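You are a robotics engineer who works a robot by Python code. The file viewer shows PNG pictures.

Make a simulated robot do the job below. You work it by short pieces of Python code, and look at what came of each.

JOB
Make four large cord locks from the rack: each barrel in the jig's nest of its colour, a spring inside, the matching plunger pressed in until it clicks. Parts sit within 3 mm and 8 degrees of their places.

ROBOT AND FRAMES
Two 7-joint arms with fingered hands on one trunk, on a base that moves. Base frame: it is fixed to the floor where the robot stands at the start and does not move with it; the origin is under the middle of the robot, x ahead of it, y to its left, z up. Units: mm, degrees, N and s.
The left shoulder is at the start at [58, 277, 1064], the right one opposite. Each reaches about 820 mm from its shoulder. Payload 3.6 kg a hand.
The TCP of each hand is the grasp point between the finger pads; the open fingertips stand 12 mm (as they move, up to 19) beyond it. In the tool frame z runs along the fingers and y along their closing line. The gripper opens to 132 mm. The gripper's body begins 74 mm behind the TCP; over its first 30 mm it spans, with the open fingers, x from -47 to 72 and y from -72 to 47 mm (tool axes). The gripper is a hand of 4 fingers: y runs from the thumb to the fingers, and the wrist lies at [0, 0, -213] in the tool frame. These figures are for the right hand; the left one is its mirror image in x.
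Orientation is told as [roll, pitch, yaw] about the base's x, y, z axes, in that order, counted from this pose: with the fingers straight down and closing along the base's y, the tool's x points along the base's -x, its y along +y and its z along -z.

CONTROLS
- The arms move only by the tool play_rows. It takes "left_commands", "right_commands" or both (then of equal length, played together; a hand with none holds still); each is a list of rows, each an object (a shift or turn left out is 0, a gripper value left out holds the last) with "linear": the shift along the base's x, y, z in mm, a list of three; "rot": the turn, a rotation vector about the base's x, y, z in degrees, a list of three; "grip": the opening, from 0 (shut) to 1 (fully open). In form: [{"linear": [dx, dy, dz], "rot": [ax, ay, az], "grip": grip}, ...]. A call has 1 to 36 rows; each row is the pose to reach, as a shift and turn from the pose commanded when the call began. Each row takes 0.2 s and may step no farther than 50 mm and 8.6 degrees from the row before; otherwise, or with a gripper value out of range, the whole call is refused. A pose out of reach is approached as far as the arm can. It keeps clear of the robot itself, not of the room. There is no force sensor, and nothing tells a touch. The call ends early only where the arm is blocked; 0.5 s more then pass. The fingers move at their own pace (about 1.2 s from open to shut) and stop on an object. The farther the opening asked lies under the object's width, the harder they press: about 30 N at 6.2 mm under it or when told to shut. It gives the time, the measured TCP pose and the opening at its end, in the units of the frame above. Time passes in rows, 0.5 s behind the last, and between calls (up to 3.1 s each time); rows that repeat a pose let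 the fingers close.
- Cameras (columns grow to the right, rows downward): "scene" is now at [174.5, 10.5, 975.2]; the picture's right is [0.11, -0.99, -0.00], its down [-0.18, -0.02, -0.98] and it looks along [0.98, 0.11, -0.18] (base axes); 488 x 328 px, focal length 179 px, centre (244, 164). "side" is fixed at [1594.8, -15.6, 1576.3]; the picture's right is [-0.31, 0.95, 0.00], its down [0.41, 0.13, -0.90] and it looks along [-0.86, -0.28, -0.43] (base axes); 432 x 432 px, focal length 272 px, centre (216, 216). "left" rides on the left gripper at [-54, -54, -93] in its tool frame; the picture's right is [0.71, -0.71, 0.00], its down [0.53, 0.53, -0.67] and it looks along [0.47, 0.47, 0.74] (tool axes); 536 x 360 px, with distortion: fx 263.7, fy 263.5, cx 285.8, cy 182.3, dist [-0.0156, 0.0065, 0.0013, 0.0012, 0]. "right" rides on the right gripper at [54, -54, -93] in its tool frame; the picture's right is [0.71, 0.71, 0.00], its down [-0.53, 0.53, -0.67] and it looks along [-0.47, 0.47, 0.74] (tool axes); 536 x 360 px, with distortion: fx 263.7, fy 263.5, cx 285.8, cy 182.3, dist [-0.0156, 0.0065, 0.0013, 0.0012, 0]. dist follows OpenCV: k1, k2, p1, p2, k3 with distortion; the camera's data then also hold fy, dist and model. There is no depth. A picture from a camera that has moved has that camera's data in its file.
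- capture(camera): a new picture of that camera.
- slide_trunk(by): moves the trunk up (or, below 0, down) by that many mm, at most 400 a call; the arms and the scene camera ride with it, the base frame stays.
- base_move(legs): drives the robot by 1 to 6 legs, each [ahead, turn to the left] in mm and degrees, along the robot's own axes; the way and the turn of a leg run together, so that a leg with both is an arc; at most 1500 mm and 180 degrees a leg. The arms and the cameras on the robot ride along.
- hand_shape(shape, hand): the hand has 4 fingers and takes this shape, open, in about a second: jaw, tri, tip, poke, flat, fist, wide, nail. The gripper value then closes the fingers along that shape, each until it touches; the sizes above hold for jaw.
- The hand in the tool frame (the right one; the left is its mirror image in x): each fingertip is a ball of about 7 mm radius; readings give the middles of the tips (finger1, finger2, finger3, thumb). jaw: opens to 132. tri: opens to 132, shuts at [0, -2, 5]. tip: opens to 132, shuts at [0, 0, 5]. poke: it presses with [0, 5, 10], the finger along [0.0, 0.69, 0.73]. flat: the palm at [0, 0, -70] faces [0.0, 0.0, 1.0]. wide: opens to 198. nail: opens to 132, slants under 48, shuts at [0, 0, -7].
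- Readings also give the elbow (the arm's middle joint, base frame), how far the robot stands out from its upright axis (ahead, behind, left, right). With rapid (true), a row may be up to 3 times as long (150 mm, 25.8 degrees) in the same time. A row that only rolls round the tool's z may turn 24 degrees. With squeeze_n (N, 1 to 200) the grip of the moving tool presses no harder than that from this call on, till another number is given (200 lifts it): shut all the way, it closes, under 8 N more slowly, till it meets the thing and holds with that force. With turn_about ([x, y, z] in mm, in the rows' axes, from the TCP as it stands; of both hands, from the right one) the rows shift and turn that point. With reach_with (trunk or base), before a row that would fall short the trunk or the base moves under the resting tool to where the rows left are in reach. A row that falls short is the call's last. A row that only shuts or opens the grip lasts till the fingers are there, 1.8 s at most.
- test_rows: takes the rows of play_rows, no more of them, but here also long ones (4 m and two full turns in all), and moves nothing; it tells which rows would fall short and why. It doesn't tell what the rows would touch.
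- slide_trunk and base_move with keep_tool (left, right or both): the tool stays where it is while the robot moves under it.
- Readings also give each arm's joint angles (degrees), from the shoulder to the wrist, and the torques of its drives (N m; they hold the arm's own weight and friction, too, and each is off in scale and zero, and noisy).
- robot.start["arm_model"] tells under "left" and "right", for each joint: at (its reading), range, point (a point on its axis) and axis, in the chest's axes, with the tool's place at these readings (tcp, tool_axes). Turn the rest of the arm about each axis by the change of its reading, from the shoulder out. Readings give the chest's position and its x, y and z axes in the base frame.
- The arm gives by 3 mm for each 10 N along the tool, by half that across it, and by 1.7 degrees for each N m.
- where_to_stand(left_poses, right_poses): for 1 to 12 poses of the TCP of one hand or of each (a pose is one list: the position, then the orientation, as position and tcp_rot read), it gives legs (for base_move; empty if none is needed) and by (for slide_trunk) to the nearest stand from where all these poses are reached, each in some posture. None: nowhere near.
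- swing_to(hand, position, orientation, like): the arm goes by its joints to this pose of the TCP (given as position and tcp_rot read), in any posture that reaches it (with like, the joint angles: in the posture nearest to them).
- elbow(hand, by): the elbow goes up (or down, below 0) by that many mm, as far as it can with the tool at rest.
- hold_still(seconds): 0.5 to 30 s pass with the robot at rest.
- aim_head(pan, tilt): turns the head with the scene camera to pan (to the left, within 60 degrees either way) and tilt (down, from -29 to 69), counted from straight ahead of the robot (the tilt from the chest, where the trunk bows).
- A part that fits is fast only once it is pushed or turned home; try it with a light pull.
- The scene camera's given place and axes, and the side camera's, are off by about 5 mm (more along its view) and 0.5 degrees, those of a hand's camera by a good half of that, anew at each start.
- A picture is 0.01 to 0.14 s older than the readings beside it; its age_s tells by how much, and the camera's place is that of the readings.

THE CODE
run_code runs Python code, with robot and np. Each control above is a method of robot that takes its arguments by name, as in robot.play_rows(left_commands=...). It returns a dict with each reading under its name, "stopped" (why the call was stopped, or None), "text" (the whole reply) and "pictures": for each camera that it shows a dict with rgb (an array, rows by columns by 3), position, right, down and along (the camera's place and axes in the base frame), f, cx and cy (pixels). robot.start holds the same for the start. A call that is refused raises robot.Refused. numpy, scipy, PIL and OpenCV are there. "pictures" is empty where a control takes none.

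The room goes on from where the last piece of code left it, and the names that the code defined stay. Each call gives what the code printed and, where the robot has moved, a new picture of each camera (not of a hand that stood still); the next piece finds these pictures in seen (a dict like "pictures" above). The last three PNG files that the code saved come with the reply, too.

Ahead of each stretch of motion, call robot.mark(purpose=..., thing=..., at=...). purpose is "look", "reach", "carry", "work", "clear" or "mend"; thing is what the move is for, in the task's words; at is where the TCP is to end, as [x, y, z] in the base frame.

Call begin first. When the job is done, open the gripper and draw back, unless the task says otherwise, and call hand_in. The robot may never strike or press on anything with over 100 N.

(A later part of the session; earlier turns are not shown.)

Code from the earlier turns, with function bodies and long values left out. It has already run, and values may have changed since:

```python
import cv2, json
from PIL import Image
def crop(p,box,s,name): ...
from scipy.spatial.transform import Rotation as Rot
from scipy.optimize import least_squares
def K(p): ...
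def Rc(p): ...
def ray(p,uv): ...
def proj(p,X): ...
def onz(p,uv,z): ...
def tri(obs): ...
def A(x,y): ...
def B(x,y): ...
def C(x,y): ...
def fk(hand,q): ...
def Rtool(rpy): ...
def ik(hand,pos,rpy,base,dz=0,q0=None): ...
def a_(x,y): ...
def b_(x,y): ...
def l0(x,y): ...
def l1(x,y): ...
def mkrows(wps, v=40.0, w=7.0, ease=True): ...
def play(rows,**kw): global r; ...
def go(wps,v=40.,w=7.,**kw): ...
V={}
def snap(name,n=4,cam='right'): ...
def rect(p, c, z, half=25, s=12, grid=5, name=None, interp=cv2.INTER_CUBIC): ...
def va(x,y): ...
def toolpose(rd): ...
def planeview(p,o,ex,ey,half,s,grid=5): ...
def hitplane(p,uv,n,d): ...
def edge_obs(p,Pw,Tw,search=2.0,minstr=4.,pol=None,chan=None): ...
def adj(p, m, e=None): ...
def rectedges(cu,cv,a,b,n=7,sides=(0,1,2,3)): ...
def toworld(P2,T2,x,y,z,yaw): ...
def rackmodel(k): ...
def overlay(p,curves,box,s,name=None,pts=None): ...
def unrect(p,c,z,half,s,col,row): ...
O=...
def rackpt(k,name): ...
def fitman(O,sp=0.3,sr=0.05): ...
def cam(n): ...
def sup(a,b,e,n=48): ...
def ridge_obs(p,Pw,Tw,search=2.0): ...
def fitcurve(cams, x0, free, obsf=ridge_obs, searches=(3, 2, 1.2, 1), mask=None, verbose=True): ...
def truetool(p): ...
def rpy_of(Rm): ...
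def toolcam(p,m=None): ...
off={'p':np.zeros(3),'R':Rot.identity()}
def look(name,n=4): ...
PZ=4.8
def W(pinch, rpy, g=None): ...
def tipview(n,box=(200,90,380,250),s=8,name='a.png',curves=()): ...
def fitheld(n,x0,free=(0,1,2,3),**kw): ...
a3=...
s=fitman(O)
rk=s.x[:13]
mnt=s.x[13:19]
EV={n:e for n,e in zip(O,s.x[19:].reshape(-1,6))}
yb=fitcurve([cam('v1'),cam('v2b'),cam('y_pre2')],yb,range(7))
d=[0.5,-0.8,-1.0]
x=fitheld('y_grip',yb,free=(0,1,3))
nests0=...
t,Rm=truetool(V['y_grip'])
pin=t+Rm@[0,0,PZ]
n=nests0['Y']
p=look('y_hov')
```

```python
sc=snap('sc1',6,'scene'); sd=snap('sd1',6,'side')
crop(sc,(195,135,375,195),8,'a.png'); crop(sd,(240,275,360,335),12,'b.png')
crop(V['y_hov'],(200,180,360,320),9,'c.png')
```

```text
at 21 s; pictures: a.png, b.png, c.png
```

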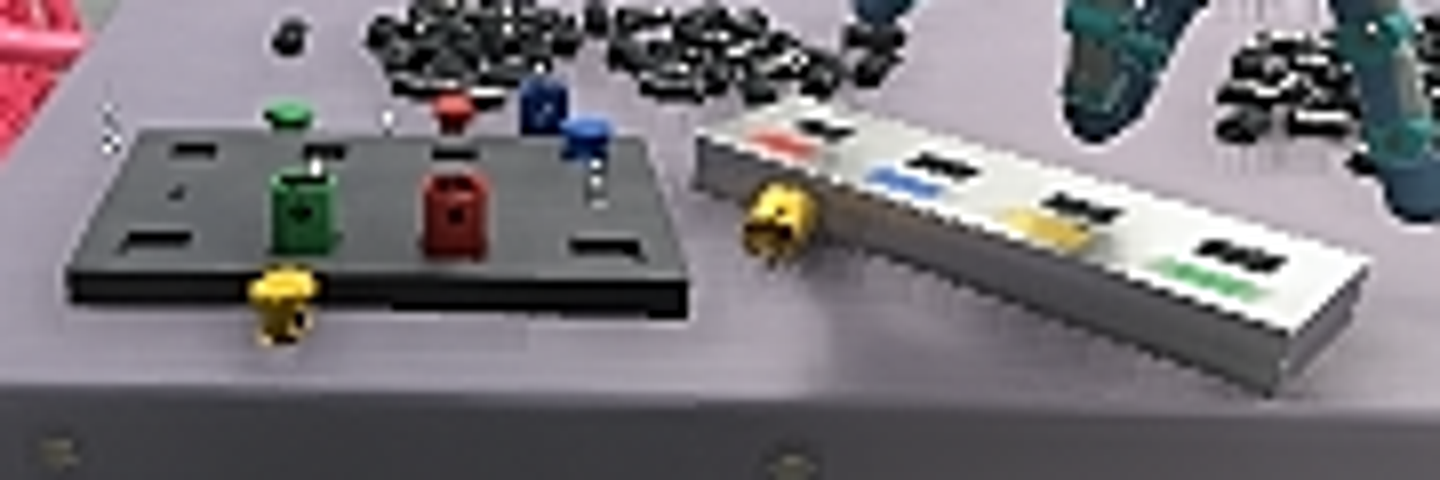

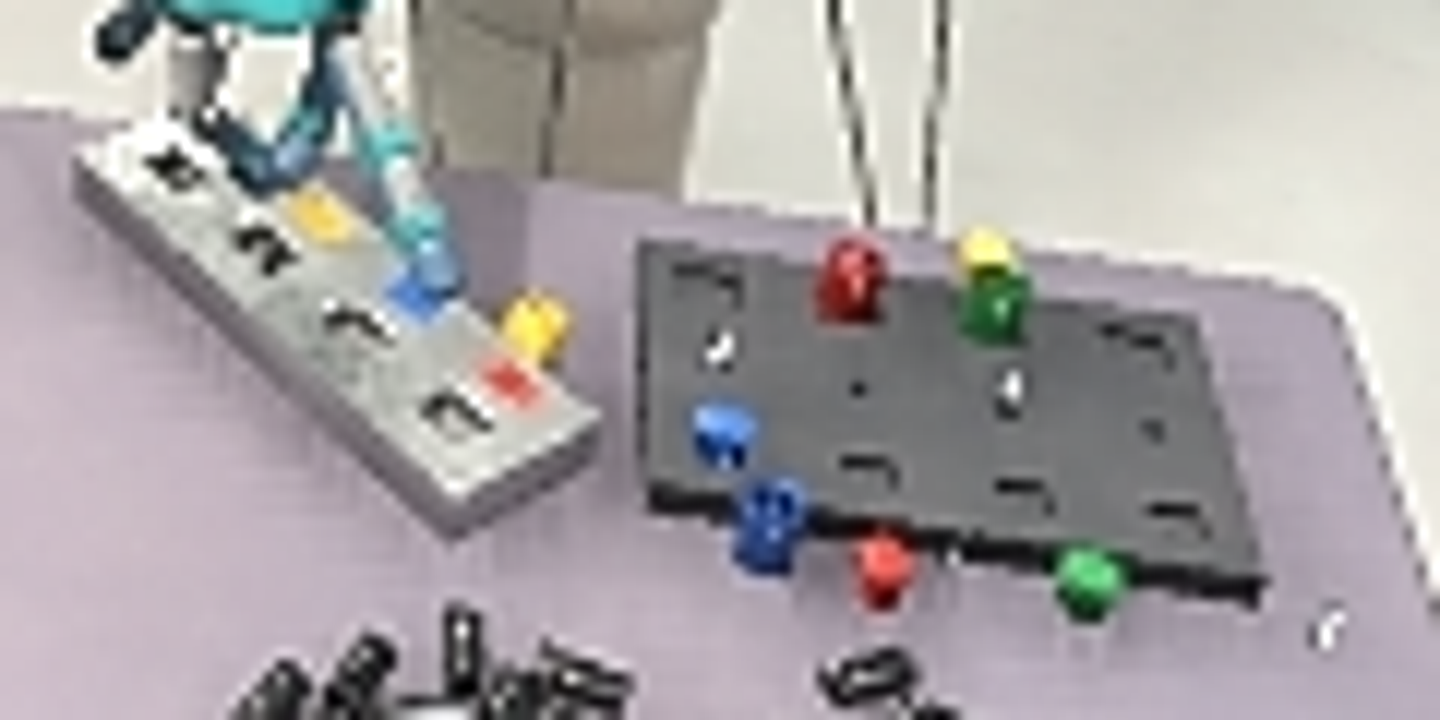

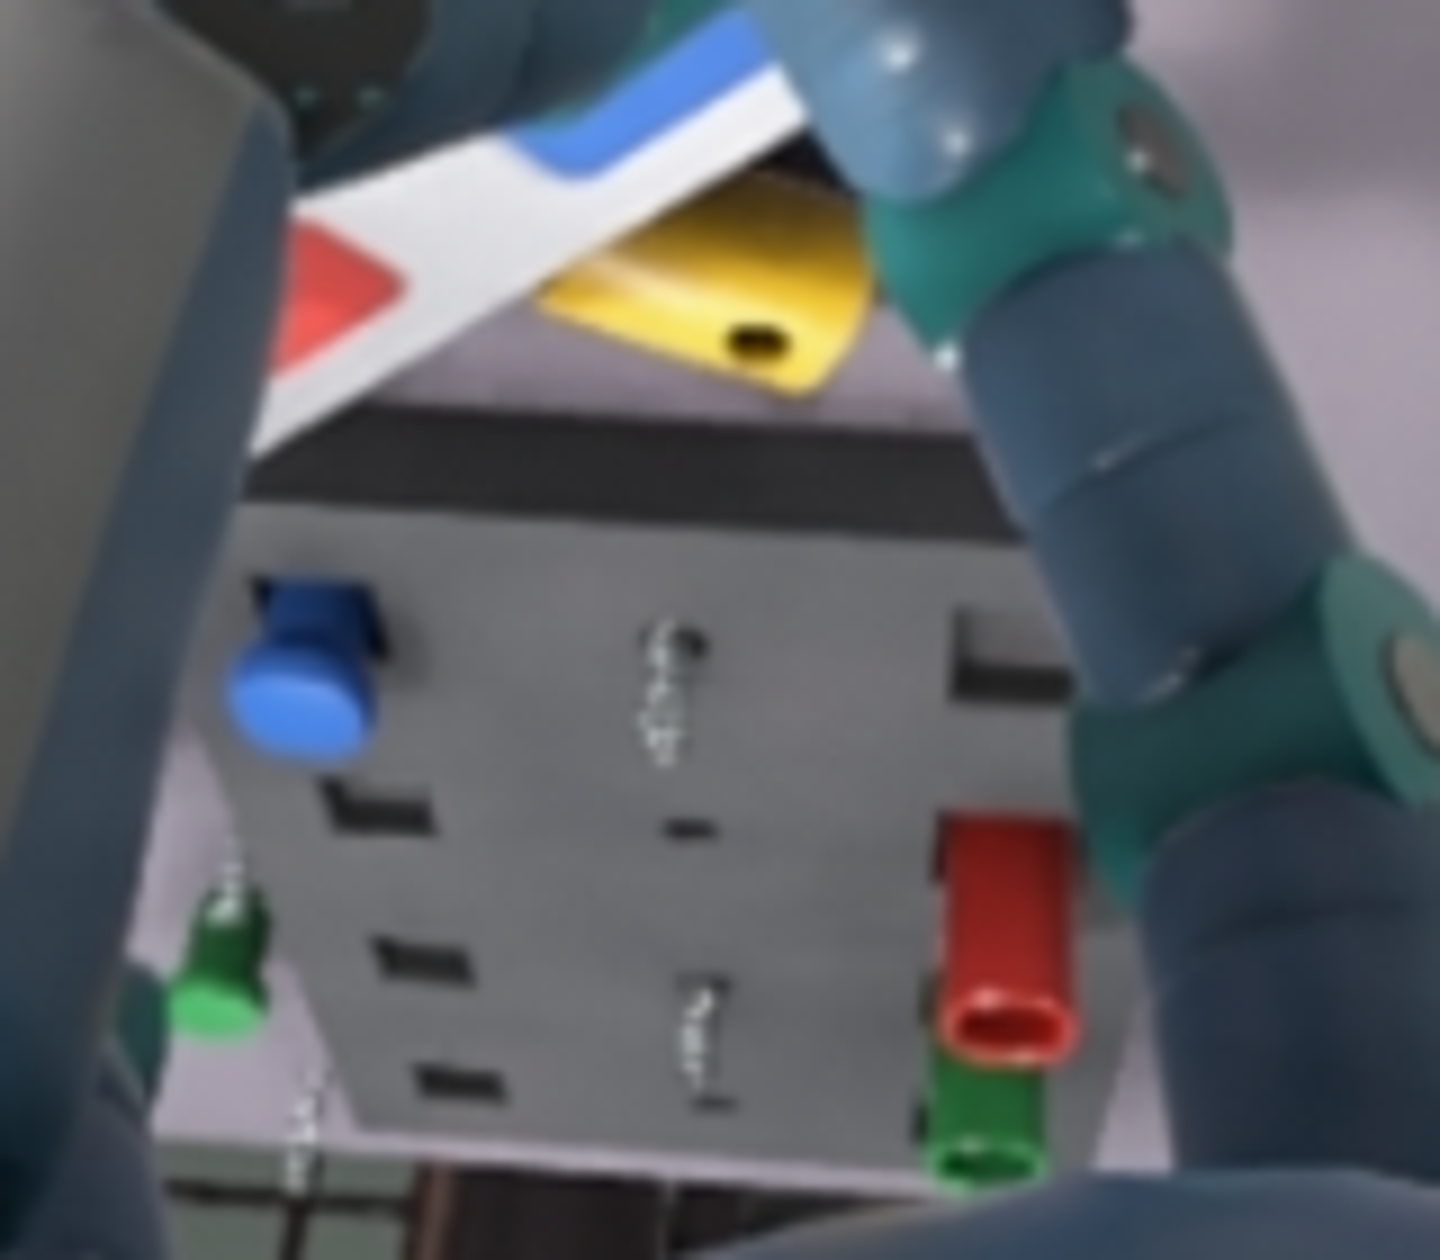

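```python
c=cam('y_hov')
rect(c,(665,-110),763,half=75,s=9,grid=10,name='a.png');
rect(c,(665,-15),752,half=45,s=12,grid=10,name='b.png');
f=lambda x,y:(200+x/9,180+y/9)
print('hole',onz(c,f(758,342),758.5),'rack edge top',onz(c,f(250,499),755),onz(c,f(1025,545),755))
for z in (741,742,743,744): print(z,onz(c,f(375,402),z),onz(c,f(970,436),z))
print(rackpt(rk,'NR'),rackpt(rk,'FR'))
```

```text
hole [663.1 -18.2 758.5] rack edge top [713.7  25.2 755. ] [632.5  16.6 755. ]
741 [703.   25.5 741. ] [638.2  18.7 741. ]
742 [702.8  24.  742. ] [638.4  17.2 742. ]
743 [702.6  22.4 743. ] [638.6  15.7 743. ]
744 [702.3  20.9 744. ] [638.8  14.2 744. ]
[611.2  13.9 754.9] [730.3  26.7 754.9]
at 21 s; pictures: a.png, b.png
```

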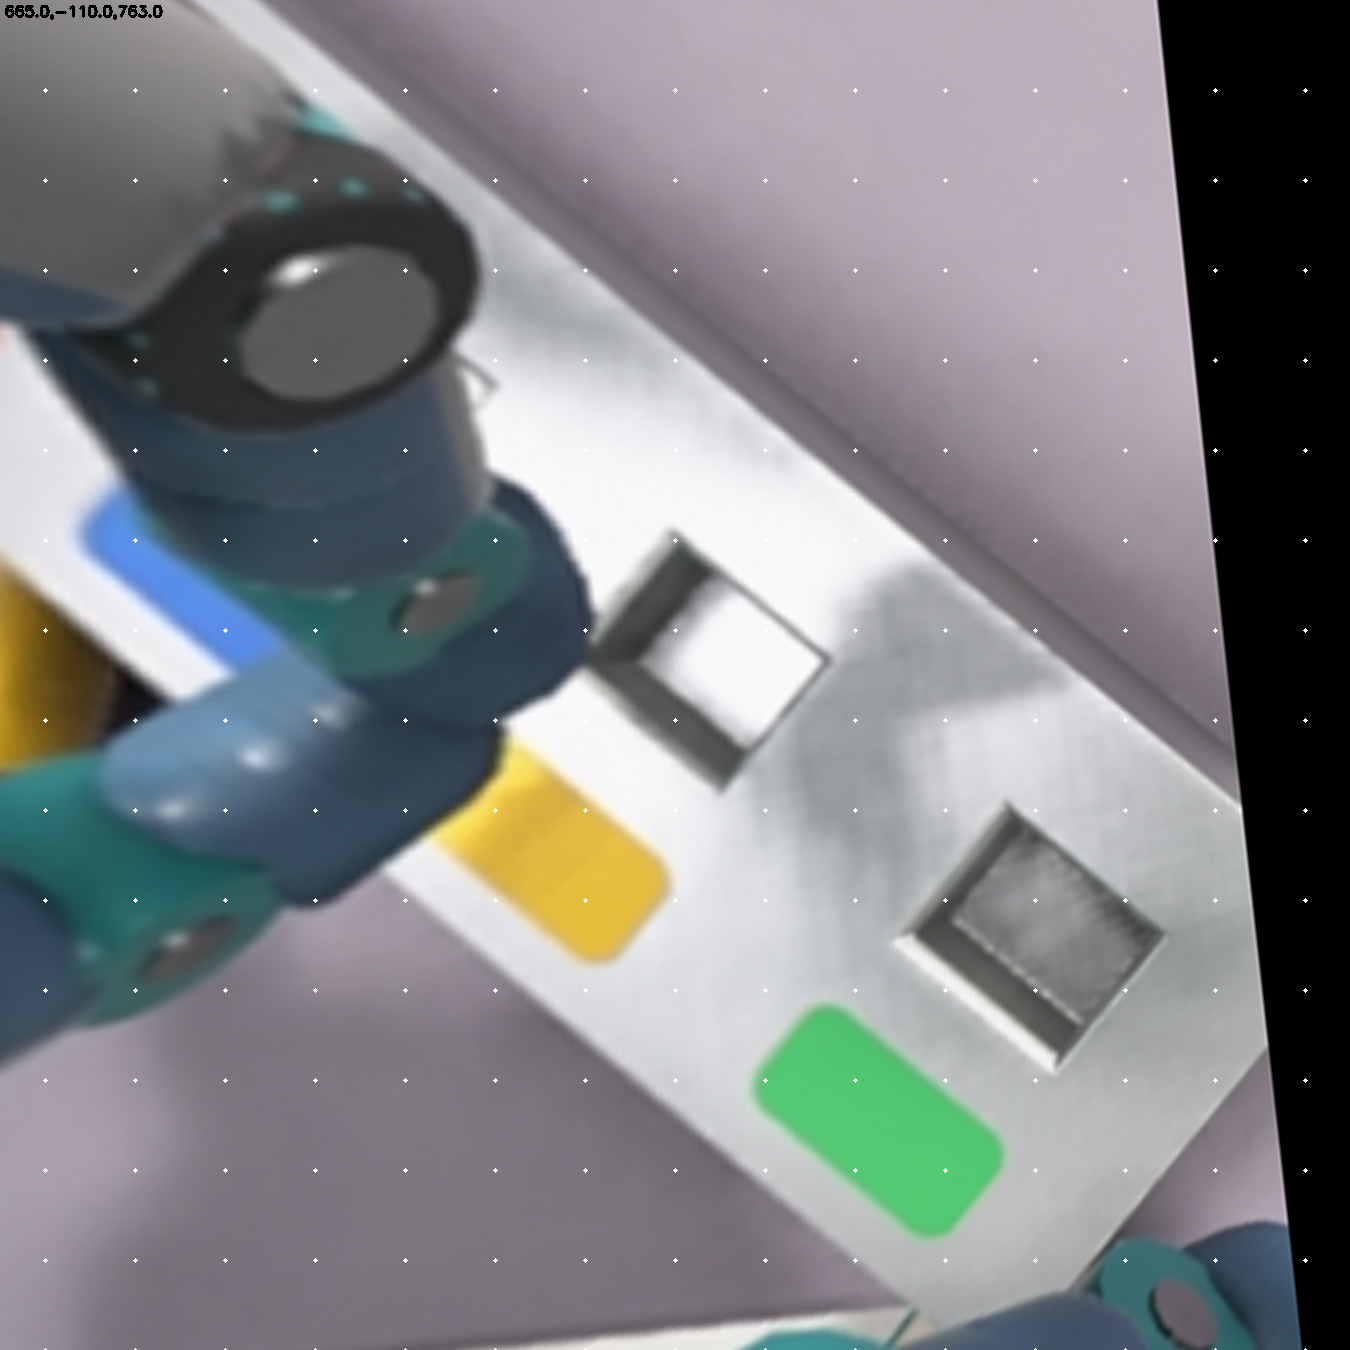

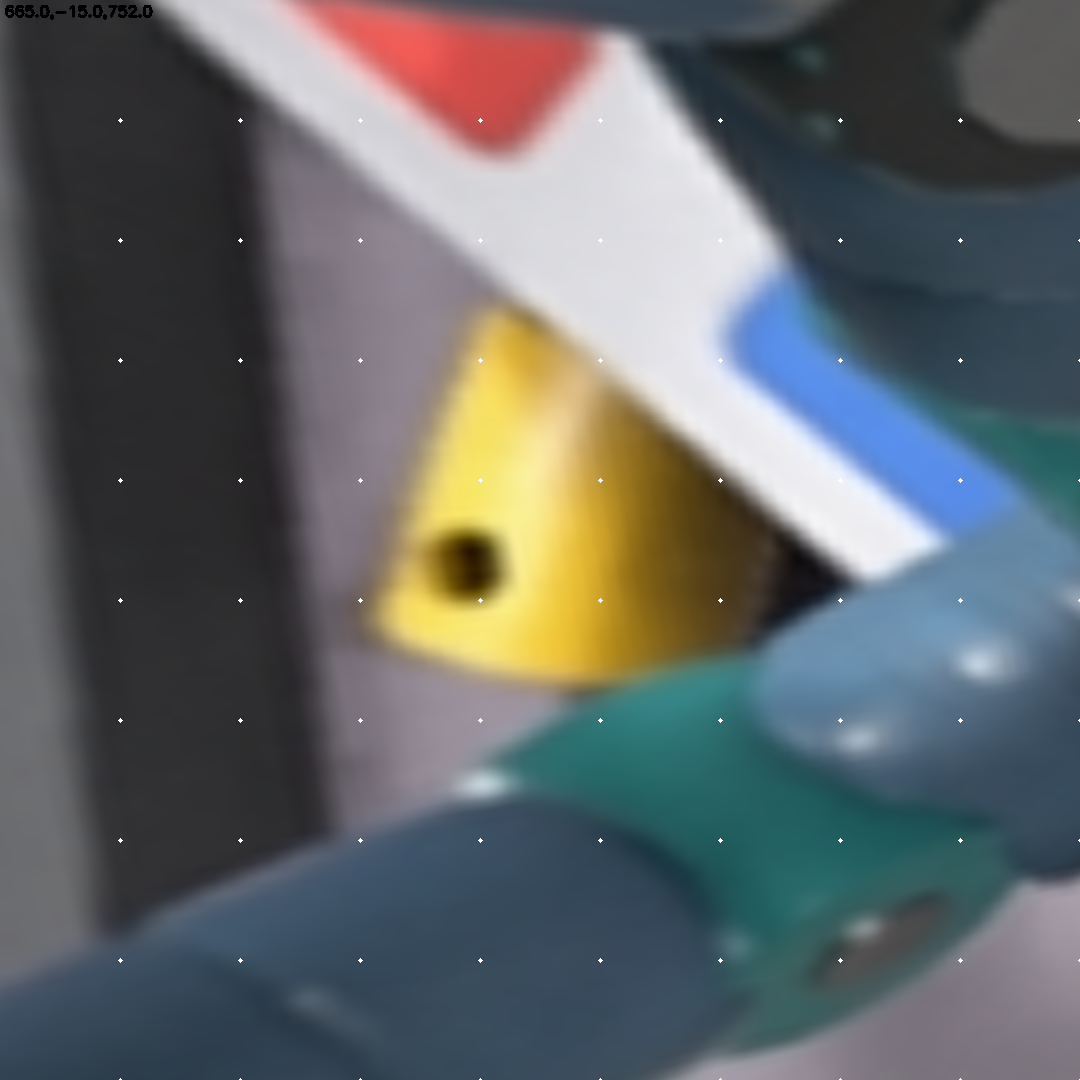

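```python
ims=[]
for n in ('y_pre2','y_grip','y_hov'):
    im=cv2.resize(V[n]['rgb'][115:215,245:335],None,fx=6,fy=6,interpolation=cv2.INTER_LANCZOS4)
    im=(255*(im/255.)**0.7).astype(np.uint8); ims.append(im)
Image.fromarray(np.hstack(ims)).save('a.png')
im=cv2.resize(V['y_grip']['rgb'][145:200,260:320],None,fx=20,fy=20,interpolation=cv2.INTER_LANCZOS4)
Image.fromarray((255*(im/255.)**0.6).astype(np.uint8)).save('b.png')
tc=toolcam(V['y_pre2'])
def sym(u1,u2):
    s=least_squares(lambda x:np.r_[proj(tc,[x[0],-x[1],x[2]])[0]-u1,proj(tc,[x[0],x[1],x[2]])[0]-u2],[10,30,-5]); return s.x,s.fun
g=lambda x,y:np.array([200+x/8,90+y/8])
print('distal disc, open 26',sym(g(350,360),g(1190,985)))
print('distal disc, grip',sym(g(472,463),g(1122,928)))
print('middle disc, open 26',sym(np.array([180.5,138.]),np.array([372.5,268.])))
print('middle disc, grip',sym(np.array([199.5,149.]),np.array([366.5,264.5])))
tipview('y_hov',name='c.png')
```

```text
distal disc, open 26 (array([  7.9,  29.8, -14.6]), array([ 1.2, -1.5, -1.5,  1.9]))
distal disc, grip (array([  8.2,  22.8, -15.2]), array([ 1.4, -1.8, -1.8,  2.2]))
middle disc, open 26 (array([  5. ,  46.8, -33.1]), array([ 0.3, -0.4, -0.5,  0.7]))
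middle disc, grip (array([  5.7,  41.3, -33.6]), array([-0.1,  0.2,  0.2, -0.3]))
at 21 s; pictures: a.png, b.png, c.png
```

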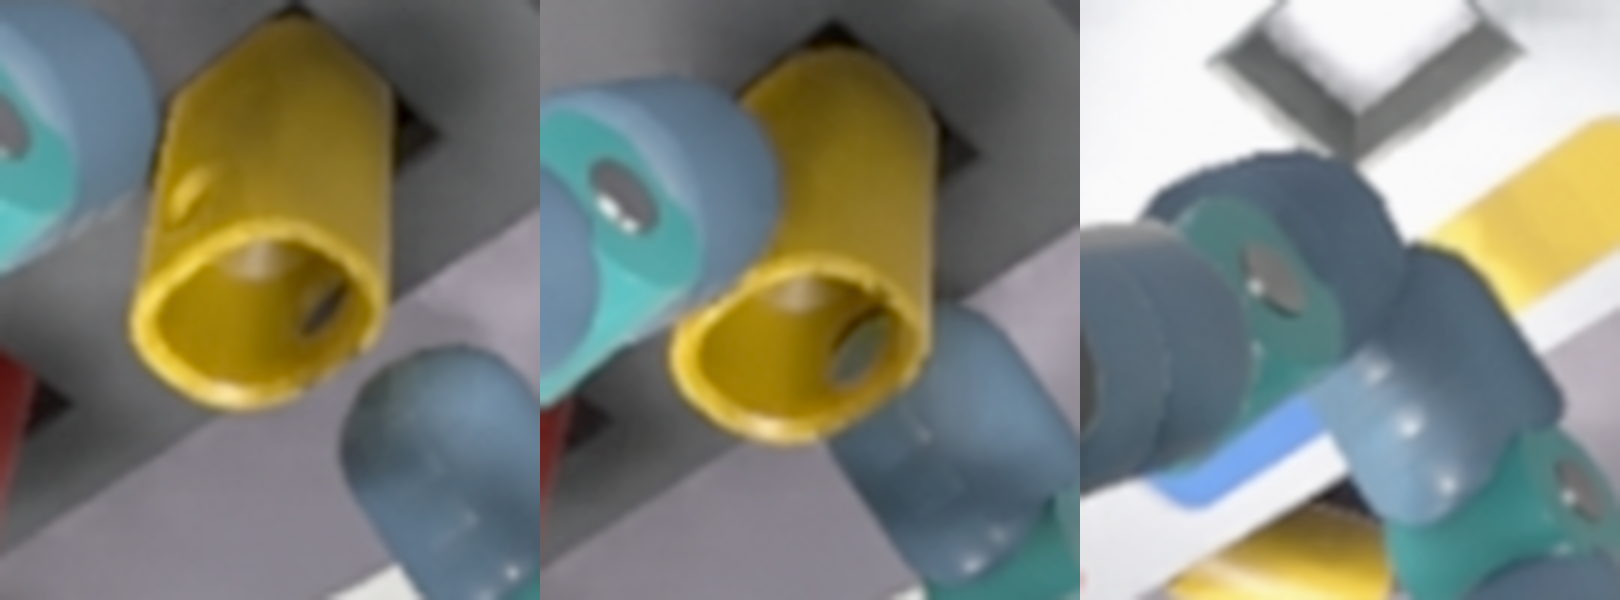

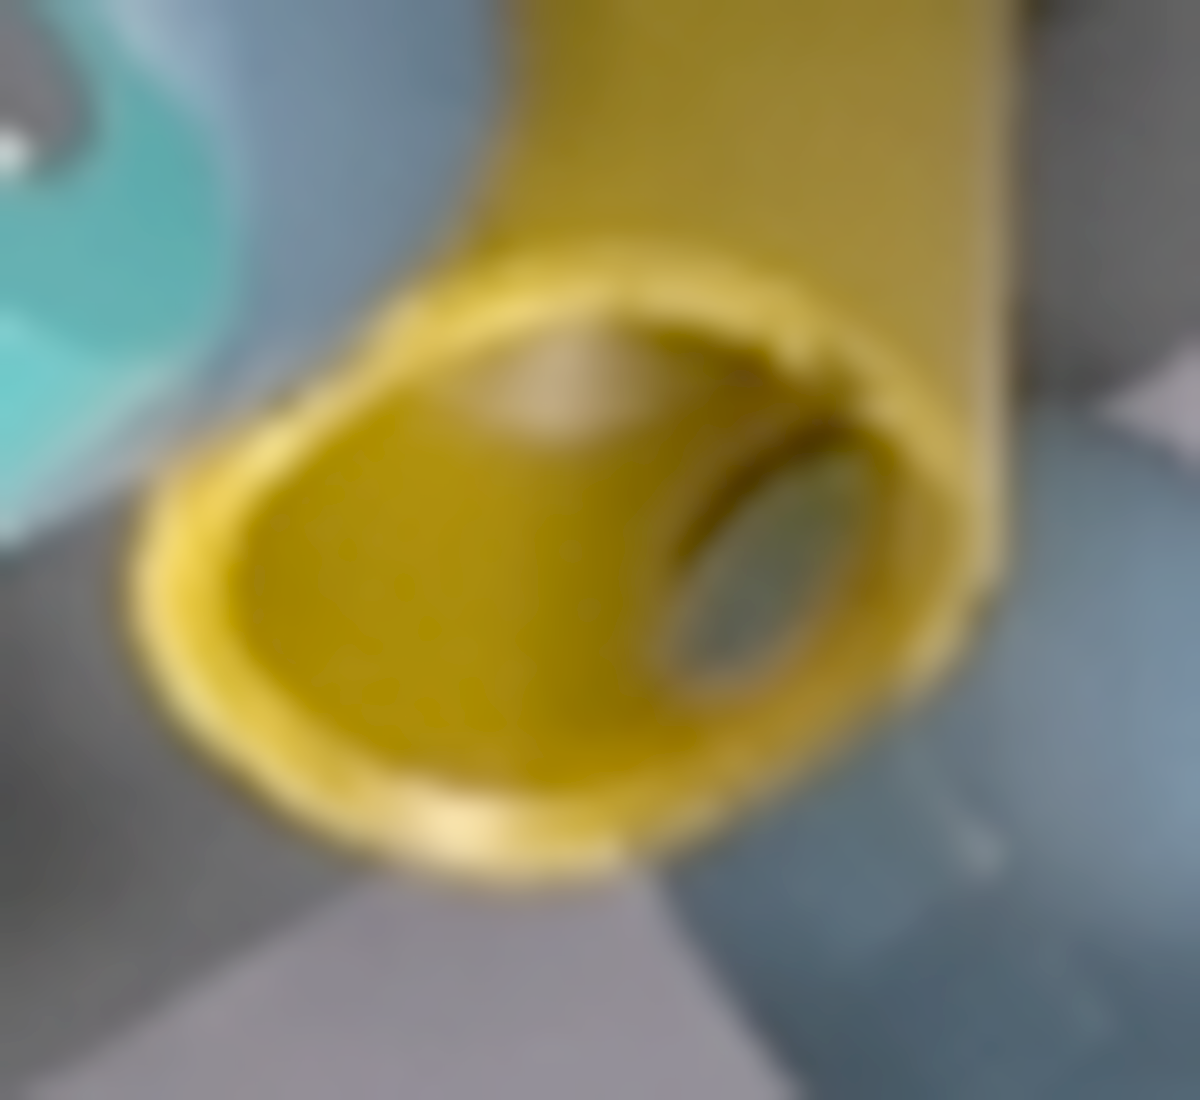

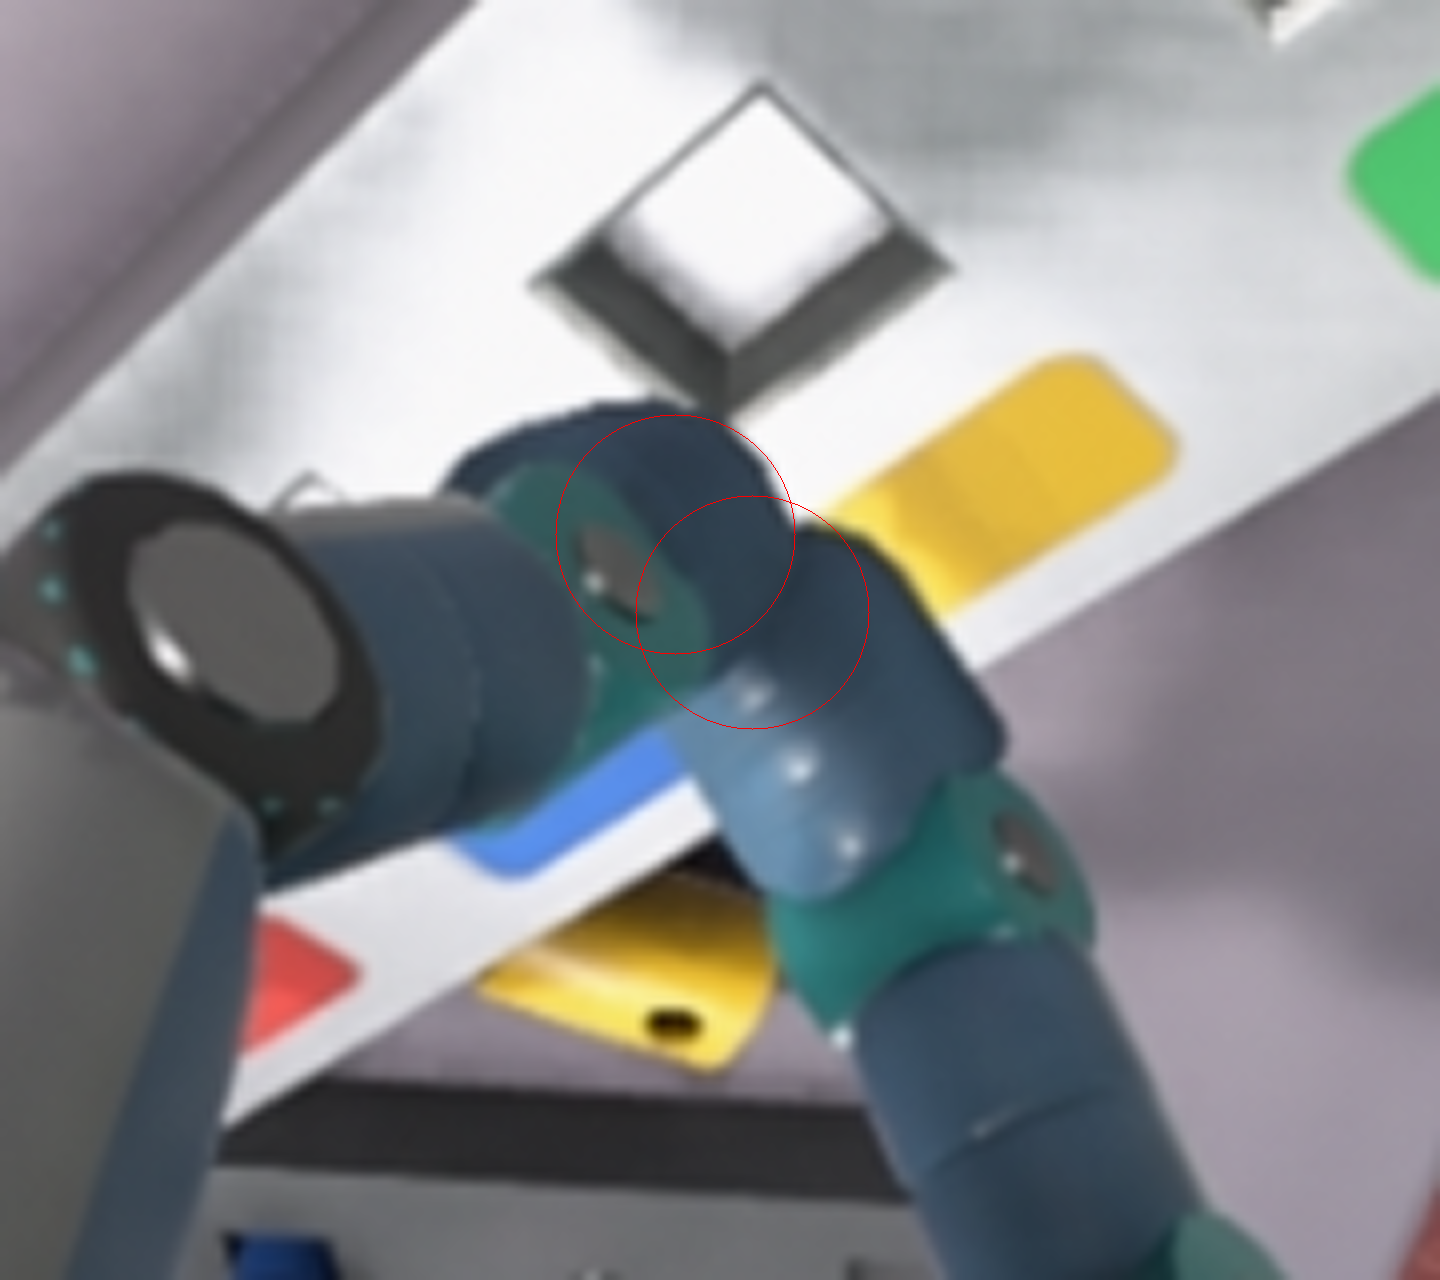

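```python
def jigpt(j,name):
    x,y,z,yaw,pitch,a,b,L,Wd,v0=j
    if name[0]=='c': u=L/2*(1 if name[1]=='+' else -1); v=v0+Wd/2*(1 if name[2]=='+' else -1)
    else:
        u=('GYBR'.index(name[0])-1.5)*pitch; v=0
        if len(name)>1: u+=a/2*(1 if name[1]=='+' else -1); v+=b/2*(1 if name[2]=='+' else -1)
    return toworld(np.array([[u,v]]),np.array([[1,0]]),x,y,z,yaw)[0][0]
c=cam('y_hov'); ur=lambda x,y:unrect(c,(665,-110),763,75,9,x,y)
OJ={'y_hov':{'Y+-':ur(672,527),'Y--':ur(835,660),'Y-+':ur(722,796),'G+-':ur(1006,798),'G--':ur(1170,934),'G-+':ur(1056,1073),'G++':ur(891,940),'B--':ur(499,384),'c+-':np.array([100+270/5,982/5])}}
ur0=lambda x,y:unrect(V['v0'],(680,-90),761,110,5,x,y)
OJ['v0']={'R+-':ur0(290,240),'R--':ur0(370,311),'R++':ur0(229,312),'B+-':ur0(472,393),'B--':ur0(556,465),'B++':ur0(413,465),'Y+-':ur0(656,547),'Y--':ur0(741,620),'Y++':ur0(598,620),'G+-':ur0(841,700),'G--':ur0(924,773),'G++':ur0(782,774),'c++':ur0(62,368),'c+-':ur0(272,115),'c--':ur0(1046,762),'c-+':ur0(833,1020)}
f=lambda x,y:np.array([200+x/9,180+y/9])
O['y_hov']={'B1TR':f(953,606),'B1TL':f(947,699),'B2TR':f(937,815),'h2':f(690,829),'h4':f(713,1103),'FL':f(357,1128),'P1TR':f(249,577),'P1BL':f(391,657)}
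jg=np.array([682.3,-94,763,50.4,48,23,19.6,200,64,5.])
def fitall(sp=0.3,sr=0.05):
    global rk,jg,mnt,EV
    names=sorted(set(O)|set(OJ))
    def f(x):
        m=x[23:29]; e=x[29:].reshape(-1,6); res=[]
        for i,n in enumerate(names):
            c=adj(V[n],m,e[i])
            if n in O: ks=list(O[n]); res.append(((proj(c,[rackpt(x[:13],k) for k in ks])-np.array([O[n][k] for k in ks]))/0.3).ravel())
            if n in OJ: ks=list(OJ[n]); res.append(((proj(c,[jigpt(x[13:23],k) for k in ks])-np.array([OJ[n][k] for k in ks]))/0.35).ravel())
        return np.concatenate(res+[[x[12]-7.2],m[:3]/2.5,m[3:]/0.3,(e[:,:3]/sp).ravel(),(e[:,3:]/sr).ravel()])
    s=least_squares(f,np.r_[rk,jg,mnt,np.zeros(6*len(names))],loss='soft_l1',f_scale=1.5)
    rk,jg,mnt=s.x[:13],s.x[13:23],s.x[23:29]; EV={n:e for n,e in zip(names,s.x[29:].reshape(-1,6))}
    print('rack',np.round(rk,2).tolist(),'\njig',np.round(jg,2).tolist(),'\nmnt',np.round(mnt,2).tolist(),s.cost,len(s.fun)); print({n:np.round(e,2).tolist() for n,e in EV.items()})
    print(np.round(np.sqrt(np.diag(np.linalg.inv(s.jac.T@s.jac)))[13:29],2).tolist())
fitall()
print({k:np.round(jigpt(jg,k),2).tolist() for k in 'GYBR'})
yb=fitcurve([cam('v1'),cam('v2b'),cam('y_pre2')],yb,range(7))
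gb=fitcurve([cam('v1')],np.r_[rackpt(rk,'B3')[:2],yb[2:]],(0,1,3)); print(rackpt(rk,'B3'))
rb=fitcurve([cam('v1'),cam('y_pre2')],np.r_[rackpt(rk,'B2')[:2],yb[2:]],(0,1,2,3)); print(rackpt(rk,'B2'))
```

```text
rack [660.46, 115.68, 754.99, 96.04, 191.82, 119.27, 47.98, 39.98, 17.14, 13.91, 21.65, 18.01, 7.2] 
jig [681.9, -94.14, 763.41, 50.57, 47.74, 23.15, 19.61, 199.7, 65.6, 7.14] 
mnt [-2.43, 0.22, -0.21, -0.06, -0.16, 0.28] 53.04864037620409 235
{'v0': [-0.08, 0.14, 0.12, 0.03, 0.01, 0.06], 'v1': [0.06, -0.14, -0.32, -0.05, 0.01, 0.0], 'v2b': [-0.2, 0.1, 0.16, 0.0, 0.01, -0.02], 'y_hov': [0.1, 0.01, 0.04, 0.01, -0.01, -0.02], 'y_pre2': [0.11, -0.11, -0.05, -0.01, 0.0, -0.01]}
[0.47, 0.53, 2.23, 0.16, 0.21, 0.17, 0.18, 0.8, 0.65, 0.35, 0.47, 0.46, 2.18, 0.06, 0.1, 0.11]
{'G': [636.42, -149.45, 763.41], 'Y': [666.74, -112.58, 763.41], 'B': [697.06, -75.7, 763.41], 'R': [727.38, -38.83, 763.41]}
[628.08, 39.74, 777.56, 95.68, 18.07, 14.6, 2.42] n 140 med 0.13
[618.04, 135.27, 777.56, 98.94, 18.07, 14.6, 2.42] n 48 med 0.06
[618.2 135.3 755. ]
[623.05, 87.54, 777.39, 98.27, 18.07, 14.6, 2.42] n 82 med 0.11
[623.2  87.6 755. ]
at 21 s; pictures: none, as the robot has not moved
```

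```python
robot.mark(purpose="reach",thing="green barrel",at=[618,135.3,775])
off['p']=np.array([-0.3,0.8,-0.3]); off['R']=Rot.identity()
rows=mkrows([W((655,-60,812),[0,-4,62],14),W((622,115,812),[0,0,94],26),W((618.1,135.3,792),[0,0,97],26),W((618.1,135.3,770.2),[0,0,97],26)],v=36,w=7)
print(len(rows)); play(rows)
p=look('g_pre')
x=fitheld('g_pre',gb,free=(0,1,3))
tipview('g_pre',curves=[(toworld(*sup(*x[4:7]),*x[:4])[0],(255,0,0))])
```

```text
11
5 t 24.2 cmd [617.8 136.1 774.7] [ 0.  0. 97.] got [619.3, 135.5, 776.8] [0.3, 0.1, 97.2] w 26.0 tips [[92.2, 0.3, -7.0], [0.5, 19.9, 4.5], [-92.9, 0.4, -6.1], [0.2, -18.9, 5.4]] q [70.1, 72.6, -73.4, 105.6, 87.6, -77.2, -85.6] tq [15.37, 6.38, 5.54, -0.51, -0.11, 0.0, -0.04]
g_pre true tcp [618.7, 137.86, 773.59] [0.22, 0.23, 97.13] off [-0.9, -1.76, 1.11] [0.26, -0.19, -0.13]
[618.88, 136.24, 777.56, 102.83, 18.07, 14.6, 2.42] n 41 med 0.15
  in tool [1.64, 0.04, -3.96]
at 24 s; pictures: scene, right, side, a.png
```

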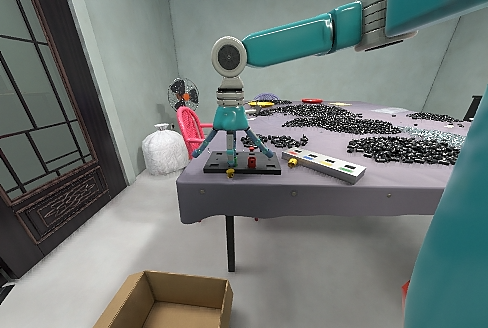

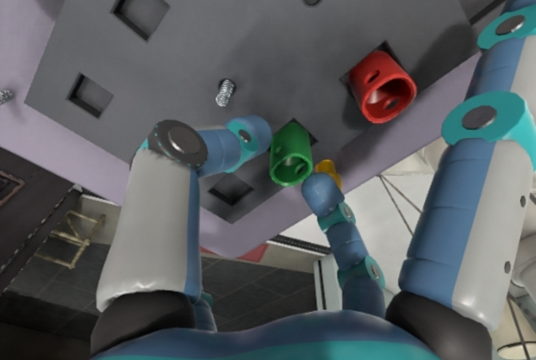

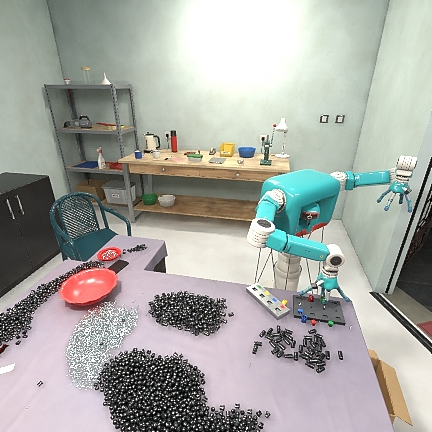

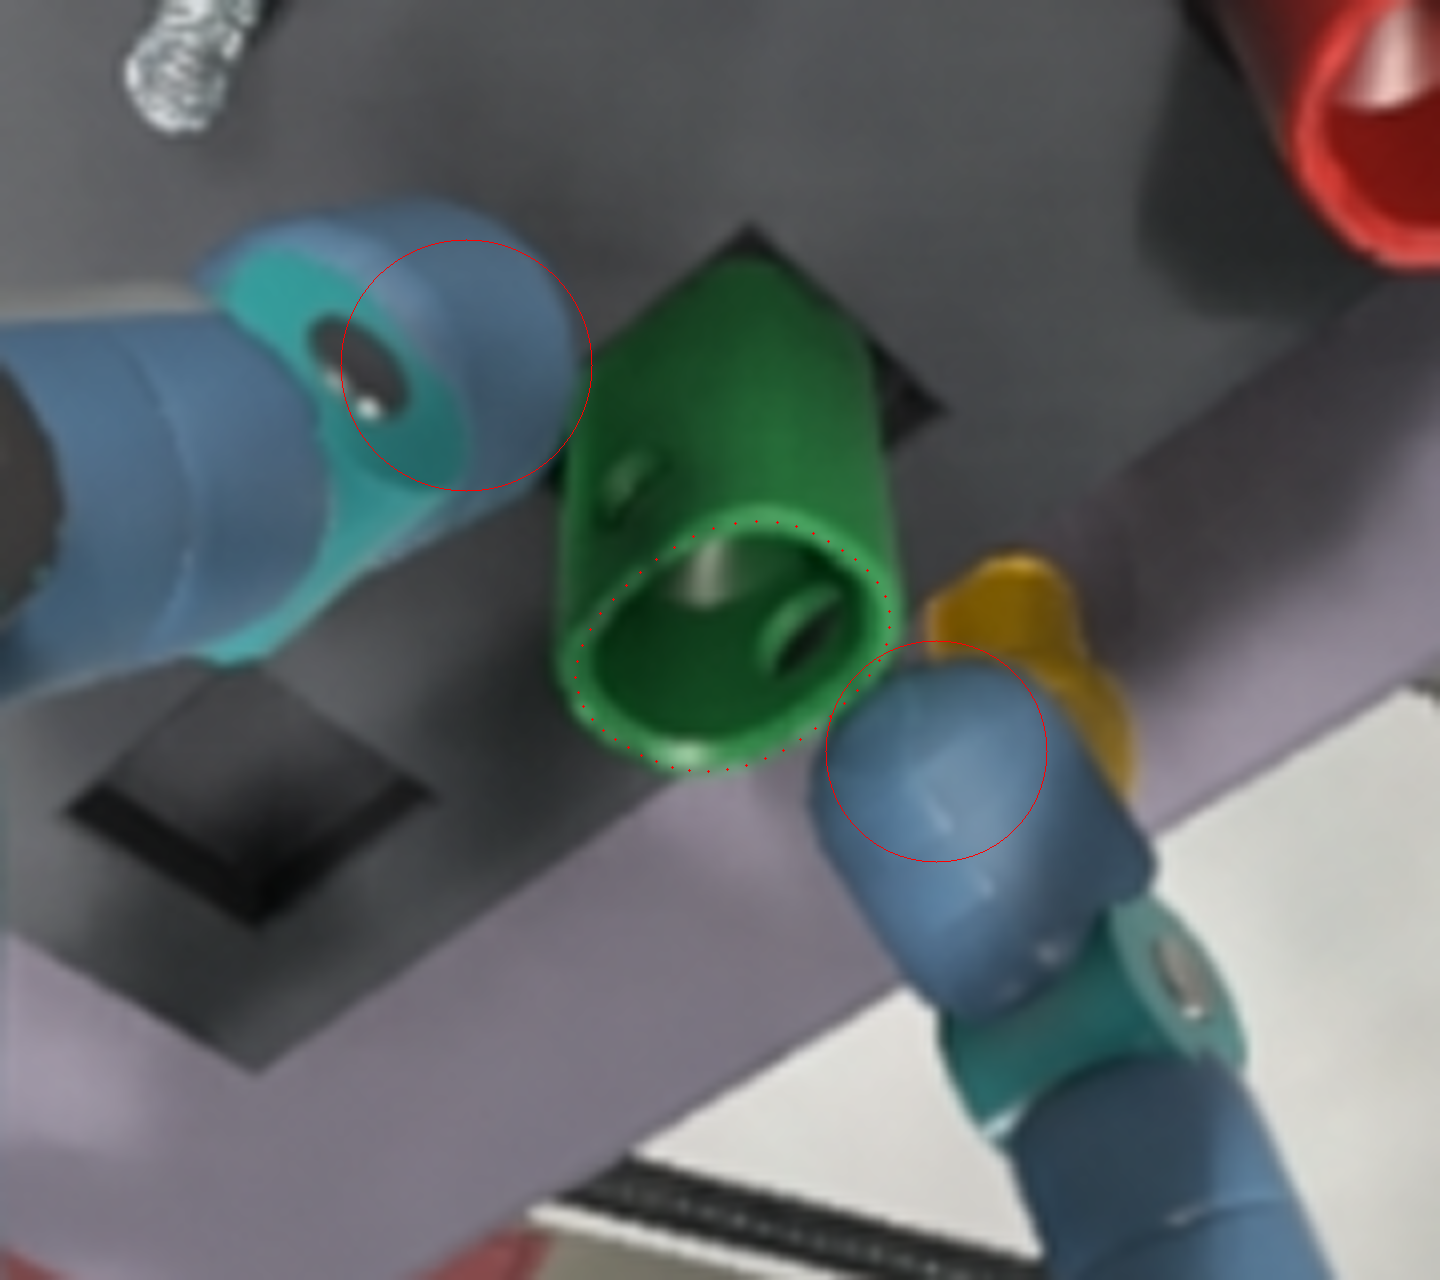

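```python
p=look('g_pre2')
def rackedges(skip=()):
    x,y,z,yaw,L,Wd,pitch,row,pa,pb,ba,bb,hd=rk
    E=[]
    for i in range(4):
        u=(i-1.5)*pitch
        E.append(rectedges(u,-row,pa,pb,9)); E.append(rectedges(u,row,ba,bb,9))
    Pw,Tw=toworld(np.vstack([e[0] for e in E]),np.vstack([e[1] for e in E]),x,y,z,yaw)
    return Pw,Tw
def fingermask(p,uv):
    # true where the picture shows neither fingers nor coloured parts (grey surfaces only)
    im=cv2.GaussianBlur(p['rgb'].astype(np.float32),(0,0),0.8); sat=(im.max(2)-im.min(2))/(im.max(2)+25)
    bad=cv2.dilate((sat>0.2).astype(np.uint8),np.ones((5,5),np.uint8))
    cv2.fillPoly(bad,[np.array([[140,115],[215,115],[215,360],[85,360],[95,280]])],1); cv2.fillPoly(bad,[np.array([[470,0],[536,0],[536,360],[380,360],[425,120]])],1); bad[300:]=1
    u=np.clip(uv.astype(int),0,[535,359]); return bad[u[:,1],u[:,0]]==0
def register(n,model='rack',show=None,searches=(4,2.5,1.5,1.0),e0=None,minstr=2.5):
    Pw,Tw,pol=model() if callable(model) else (*rackedges(),None)
    e=np.zeros(6) if e0 is None else np.array(e0,float)
    for se in searches:
        c=adj(V[n],mnt,e); front=((Pw-c['position'])@c['along'])>40
        Pf,Tf=Pw[front],Tw[front]
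        uv=proj(c,Pf); vis=(uv[:,0]>4)&(uv[:,0]<532)&(uv[:,1]>4)&(uv[:,1]<356)&fingermask(c,uv); Pf,Tf=Pf[vis],Tf[vis]
        if callable(model): po=None if pol is None else pol[front][vis]
        else:
            inn=np.cross([0,0,1],Tf); uv=proj(c,Pf); t=proj(c,Pf+.2*Tf)-uv; nn=np.c_[t[:,1],-t[:,0]]
            po=-np.sign(((proj(c,Pf+.2*inn)-uv)*nn).sum(1))
        q,nn,ok,st=edge_obs(c,Pf,Tf,search=se,minstr=minstr,pol=po)
        def f(e):
            d=((proj(adj(V[n],mnt,e),Pf)-q)*nn).sum(1)[ok]/0.3
            return np.r_[np.sign(d)*np.sqrt(np.log1p(d*d)),e[:3]/2,e[3:]/0.08]
        s=least_squares(f,e+1e-3); e=s.x
    EV[n]=e; d=((proj(adj(V[n],mnt,e),Pf)-q)*nn).sum(1)[ok]
    print('reg',n,np.round(e,2).tolist(),'n',ok.sum(),'med',round(float(np.median(np.abs(d))),2),'sd',np.round(np.sqrt(np.diag(np.linalg.inv(s.jac.T@s.jac)))[:3],2).tolist())
    if show: overlay(adj(V[n],mnt,e),[(Pf,(255,0,0))],(0,0,480,280),3,show,pts=q[ok])
    return e
register('g_pre2',show='a.png'); register('y_grip'); register('y_pre2'); register('v2b')
def tool_now(n):
    t,Rm=truetool(V[n]); e=EV.get(n,np.zeros(6)); return t+e[:3],Rm
def fitheld(n,x0,free=(0,1,2,3),**kw):
    x=fitcurve([cam(n)],x0,free,**kw); t,Rm=tool_now(n); print('  in tool',np.round(Rm.T@(x[:3]-t),2).tolist(),'tcp',np.round(t,2).tolist()); return x
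x=fitheld('g_pre2',gb,free=(0,1,3)); x=fitheld('y_grip',yb,free=(0,1,3))
```

```text
g_pre2 true tcp [618.7, 137.86, 773.59] [0.22, 0.23, 97.13] off [-0.9, -1.76, 1.11] [0.26, -0.19, -0.13]
reg g_pre2 [-0.09, -1.66, 1.96, -0.05, -0.07, -0.13] n 87 med 0.18 sd [0.15, 0.13, 0.1]
reg y_grip [0.22, -0.36, 1.77, -0.11, -0.02, 0.02] n 106 med 0.17 sd [0.17, 0.17, 0.34]
reg y_pre2 [0.38, -0.81, 1.34, -0.11, -0.02, -0.03] n 109 med 0.2 sd [0.17, 0.16, 0.34]
reg v2b [0.27, 0.4, 0.07, 0.0, -0.01, 0.03] n 110 med 0.13 sd [0.25, 0.16, 0.34]
[617.83, 135.37, 777.56, 99.46, 18.07, 14.6, 2.42] n 39 med 0.11
  in tool [0.73, 0.89, -2.0] tcp [618.61, 136.2, 775.55]
[626.81, 40.18, 777.56, 92.69, 18.07, 14.6, 2.42] n 38 med 0.31
  in tool [-1.45, 1.83, -1.14] tcp [628.78, 39.05, 776.29]
at 24 s; pictures: a.png
```

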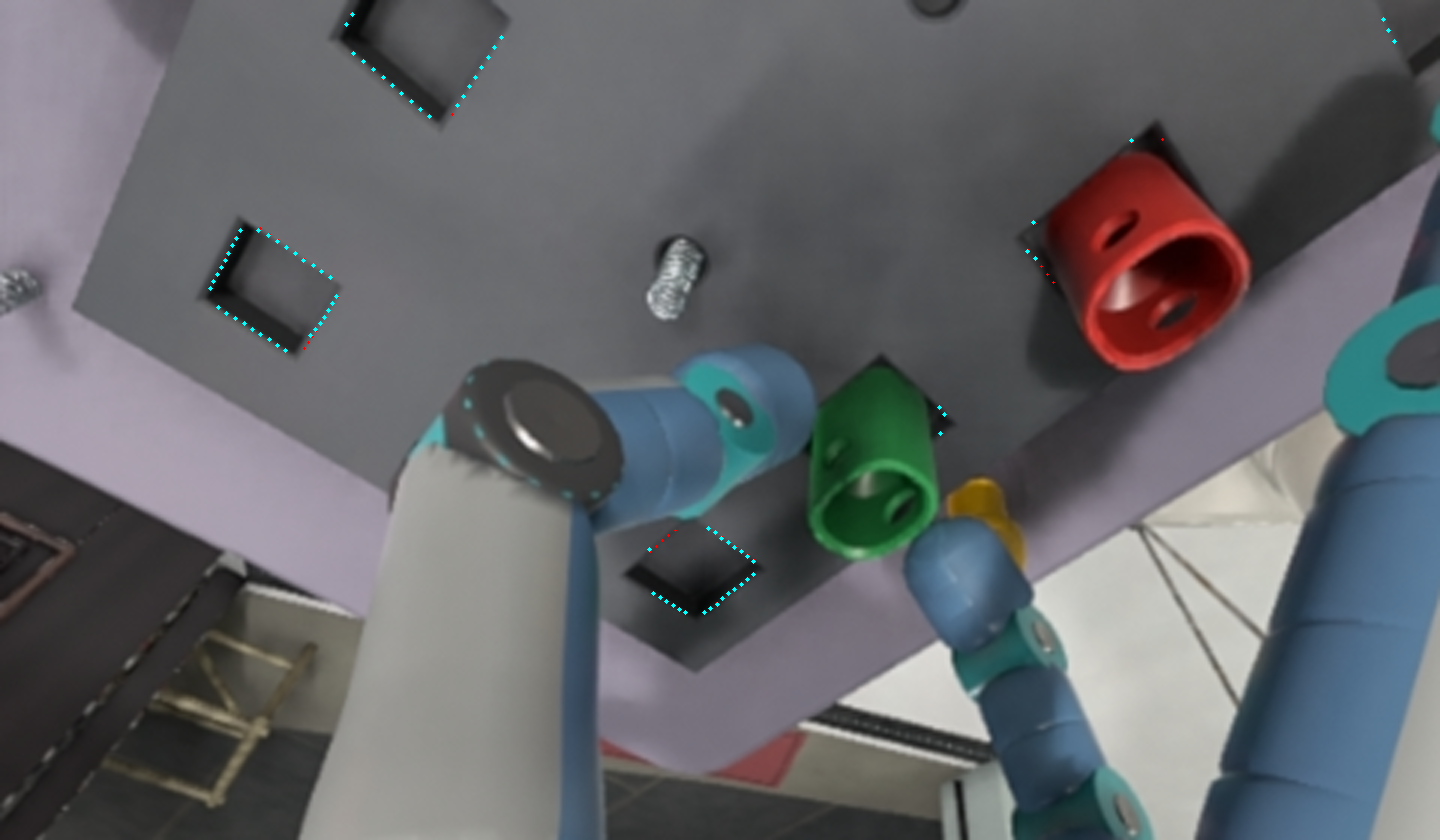

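```python
def tipsheet(n,name):
    tc=toolcam(V[n]); ims=[]
    for t in V[n]['read']['right_fingertips']:
        u=proj(tc,t)[0]; x0=int(u[0])-45; y0=max(0,int(u[1])-40); box=(x0,y0,x0+90,y0+90)
        im=cv2.resize(V[n]['rgb'][box[1]:box[3],box[0]:box[2]],None,fx=8,fy=8,interpolation=cv2.INTER_CUBIC)
        v=np.array(t)-tc['position']; v/=np.linalg.norm(v); a=np.cross(v,[0,0,1]); a/=np.linalg.norm(a); b=np.cross(v,a)
        for th in np.linspace(0,6.28,60):
            q=proj(tc,np.array(t)+7*(np.cos(th)*a+np.sin(th)*b))[0]; cv2.circle(im,(int((q[0]-x0)*8),int((q[1]-y0)*8)),1,(255,0,0),-1)
        cv2.circle(im,(int((u[0]-x0)*8),int((u[1]-y0)*8)),3,(255,0,0),-1); ims.append(im); print(t,box)
    Image.fromarray(np.vstack([np.hstack([ims[3],ims[0]]),np.hstack([ims[2],ims[1]])])).save(name)
tipsheet('v0','a.png')
```

```text
[71.6, -0.2, 4.9] (394, 3, 484, 93)
[0.1, 71.6, 5.0] (327, 189, 417, 279)
[-71.4, 0.0, 5.0] (157, 188, 247, 278)
[-0.6, -72.6, 4.4] (92, 1, 182, 91)
at 24 s; pictures: a.png
```

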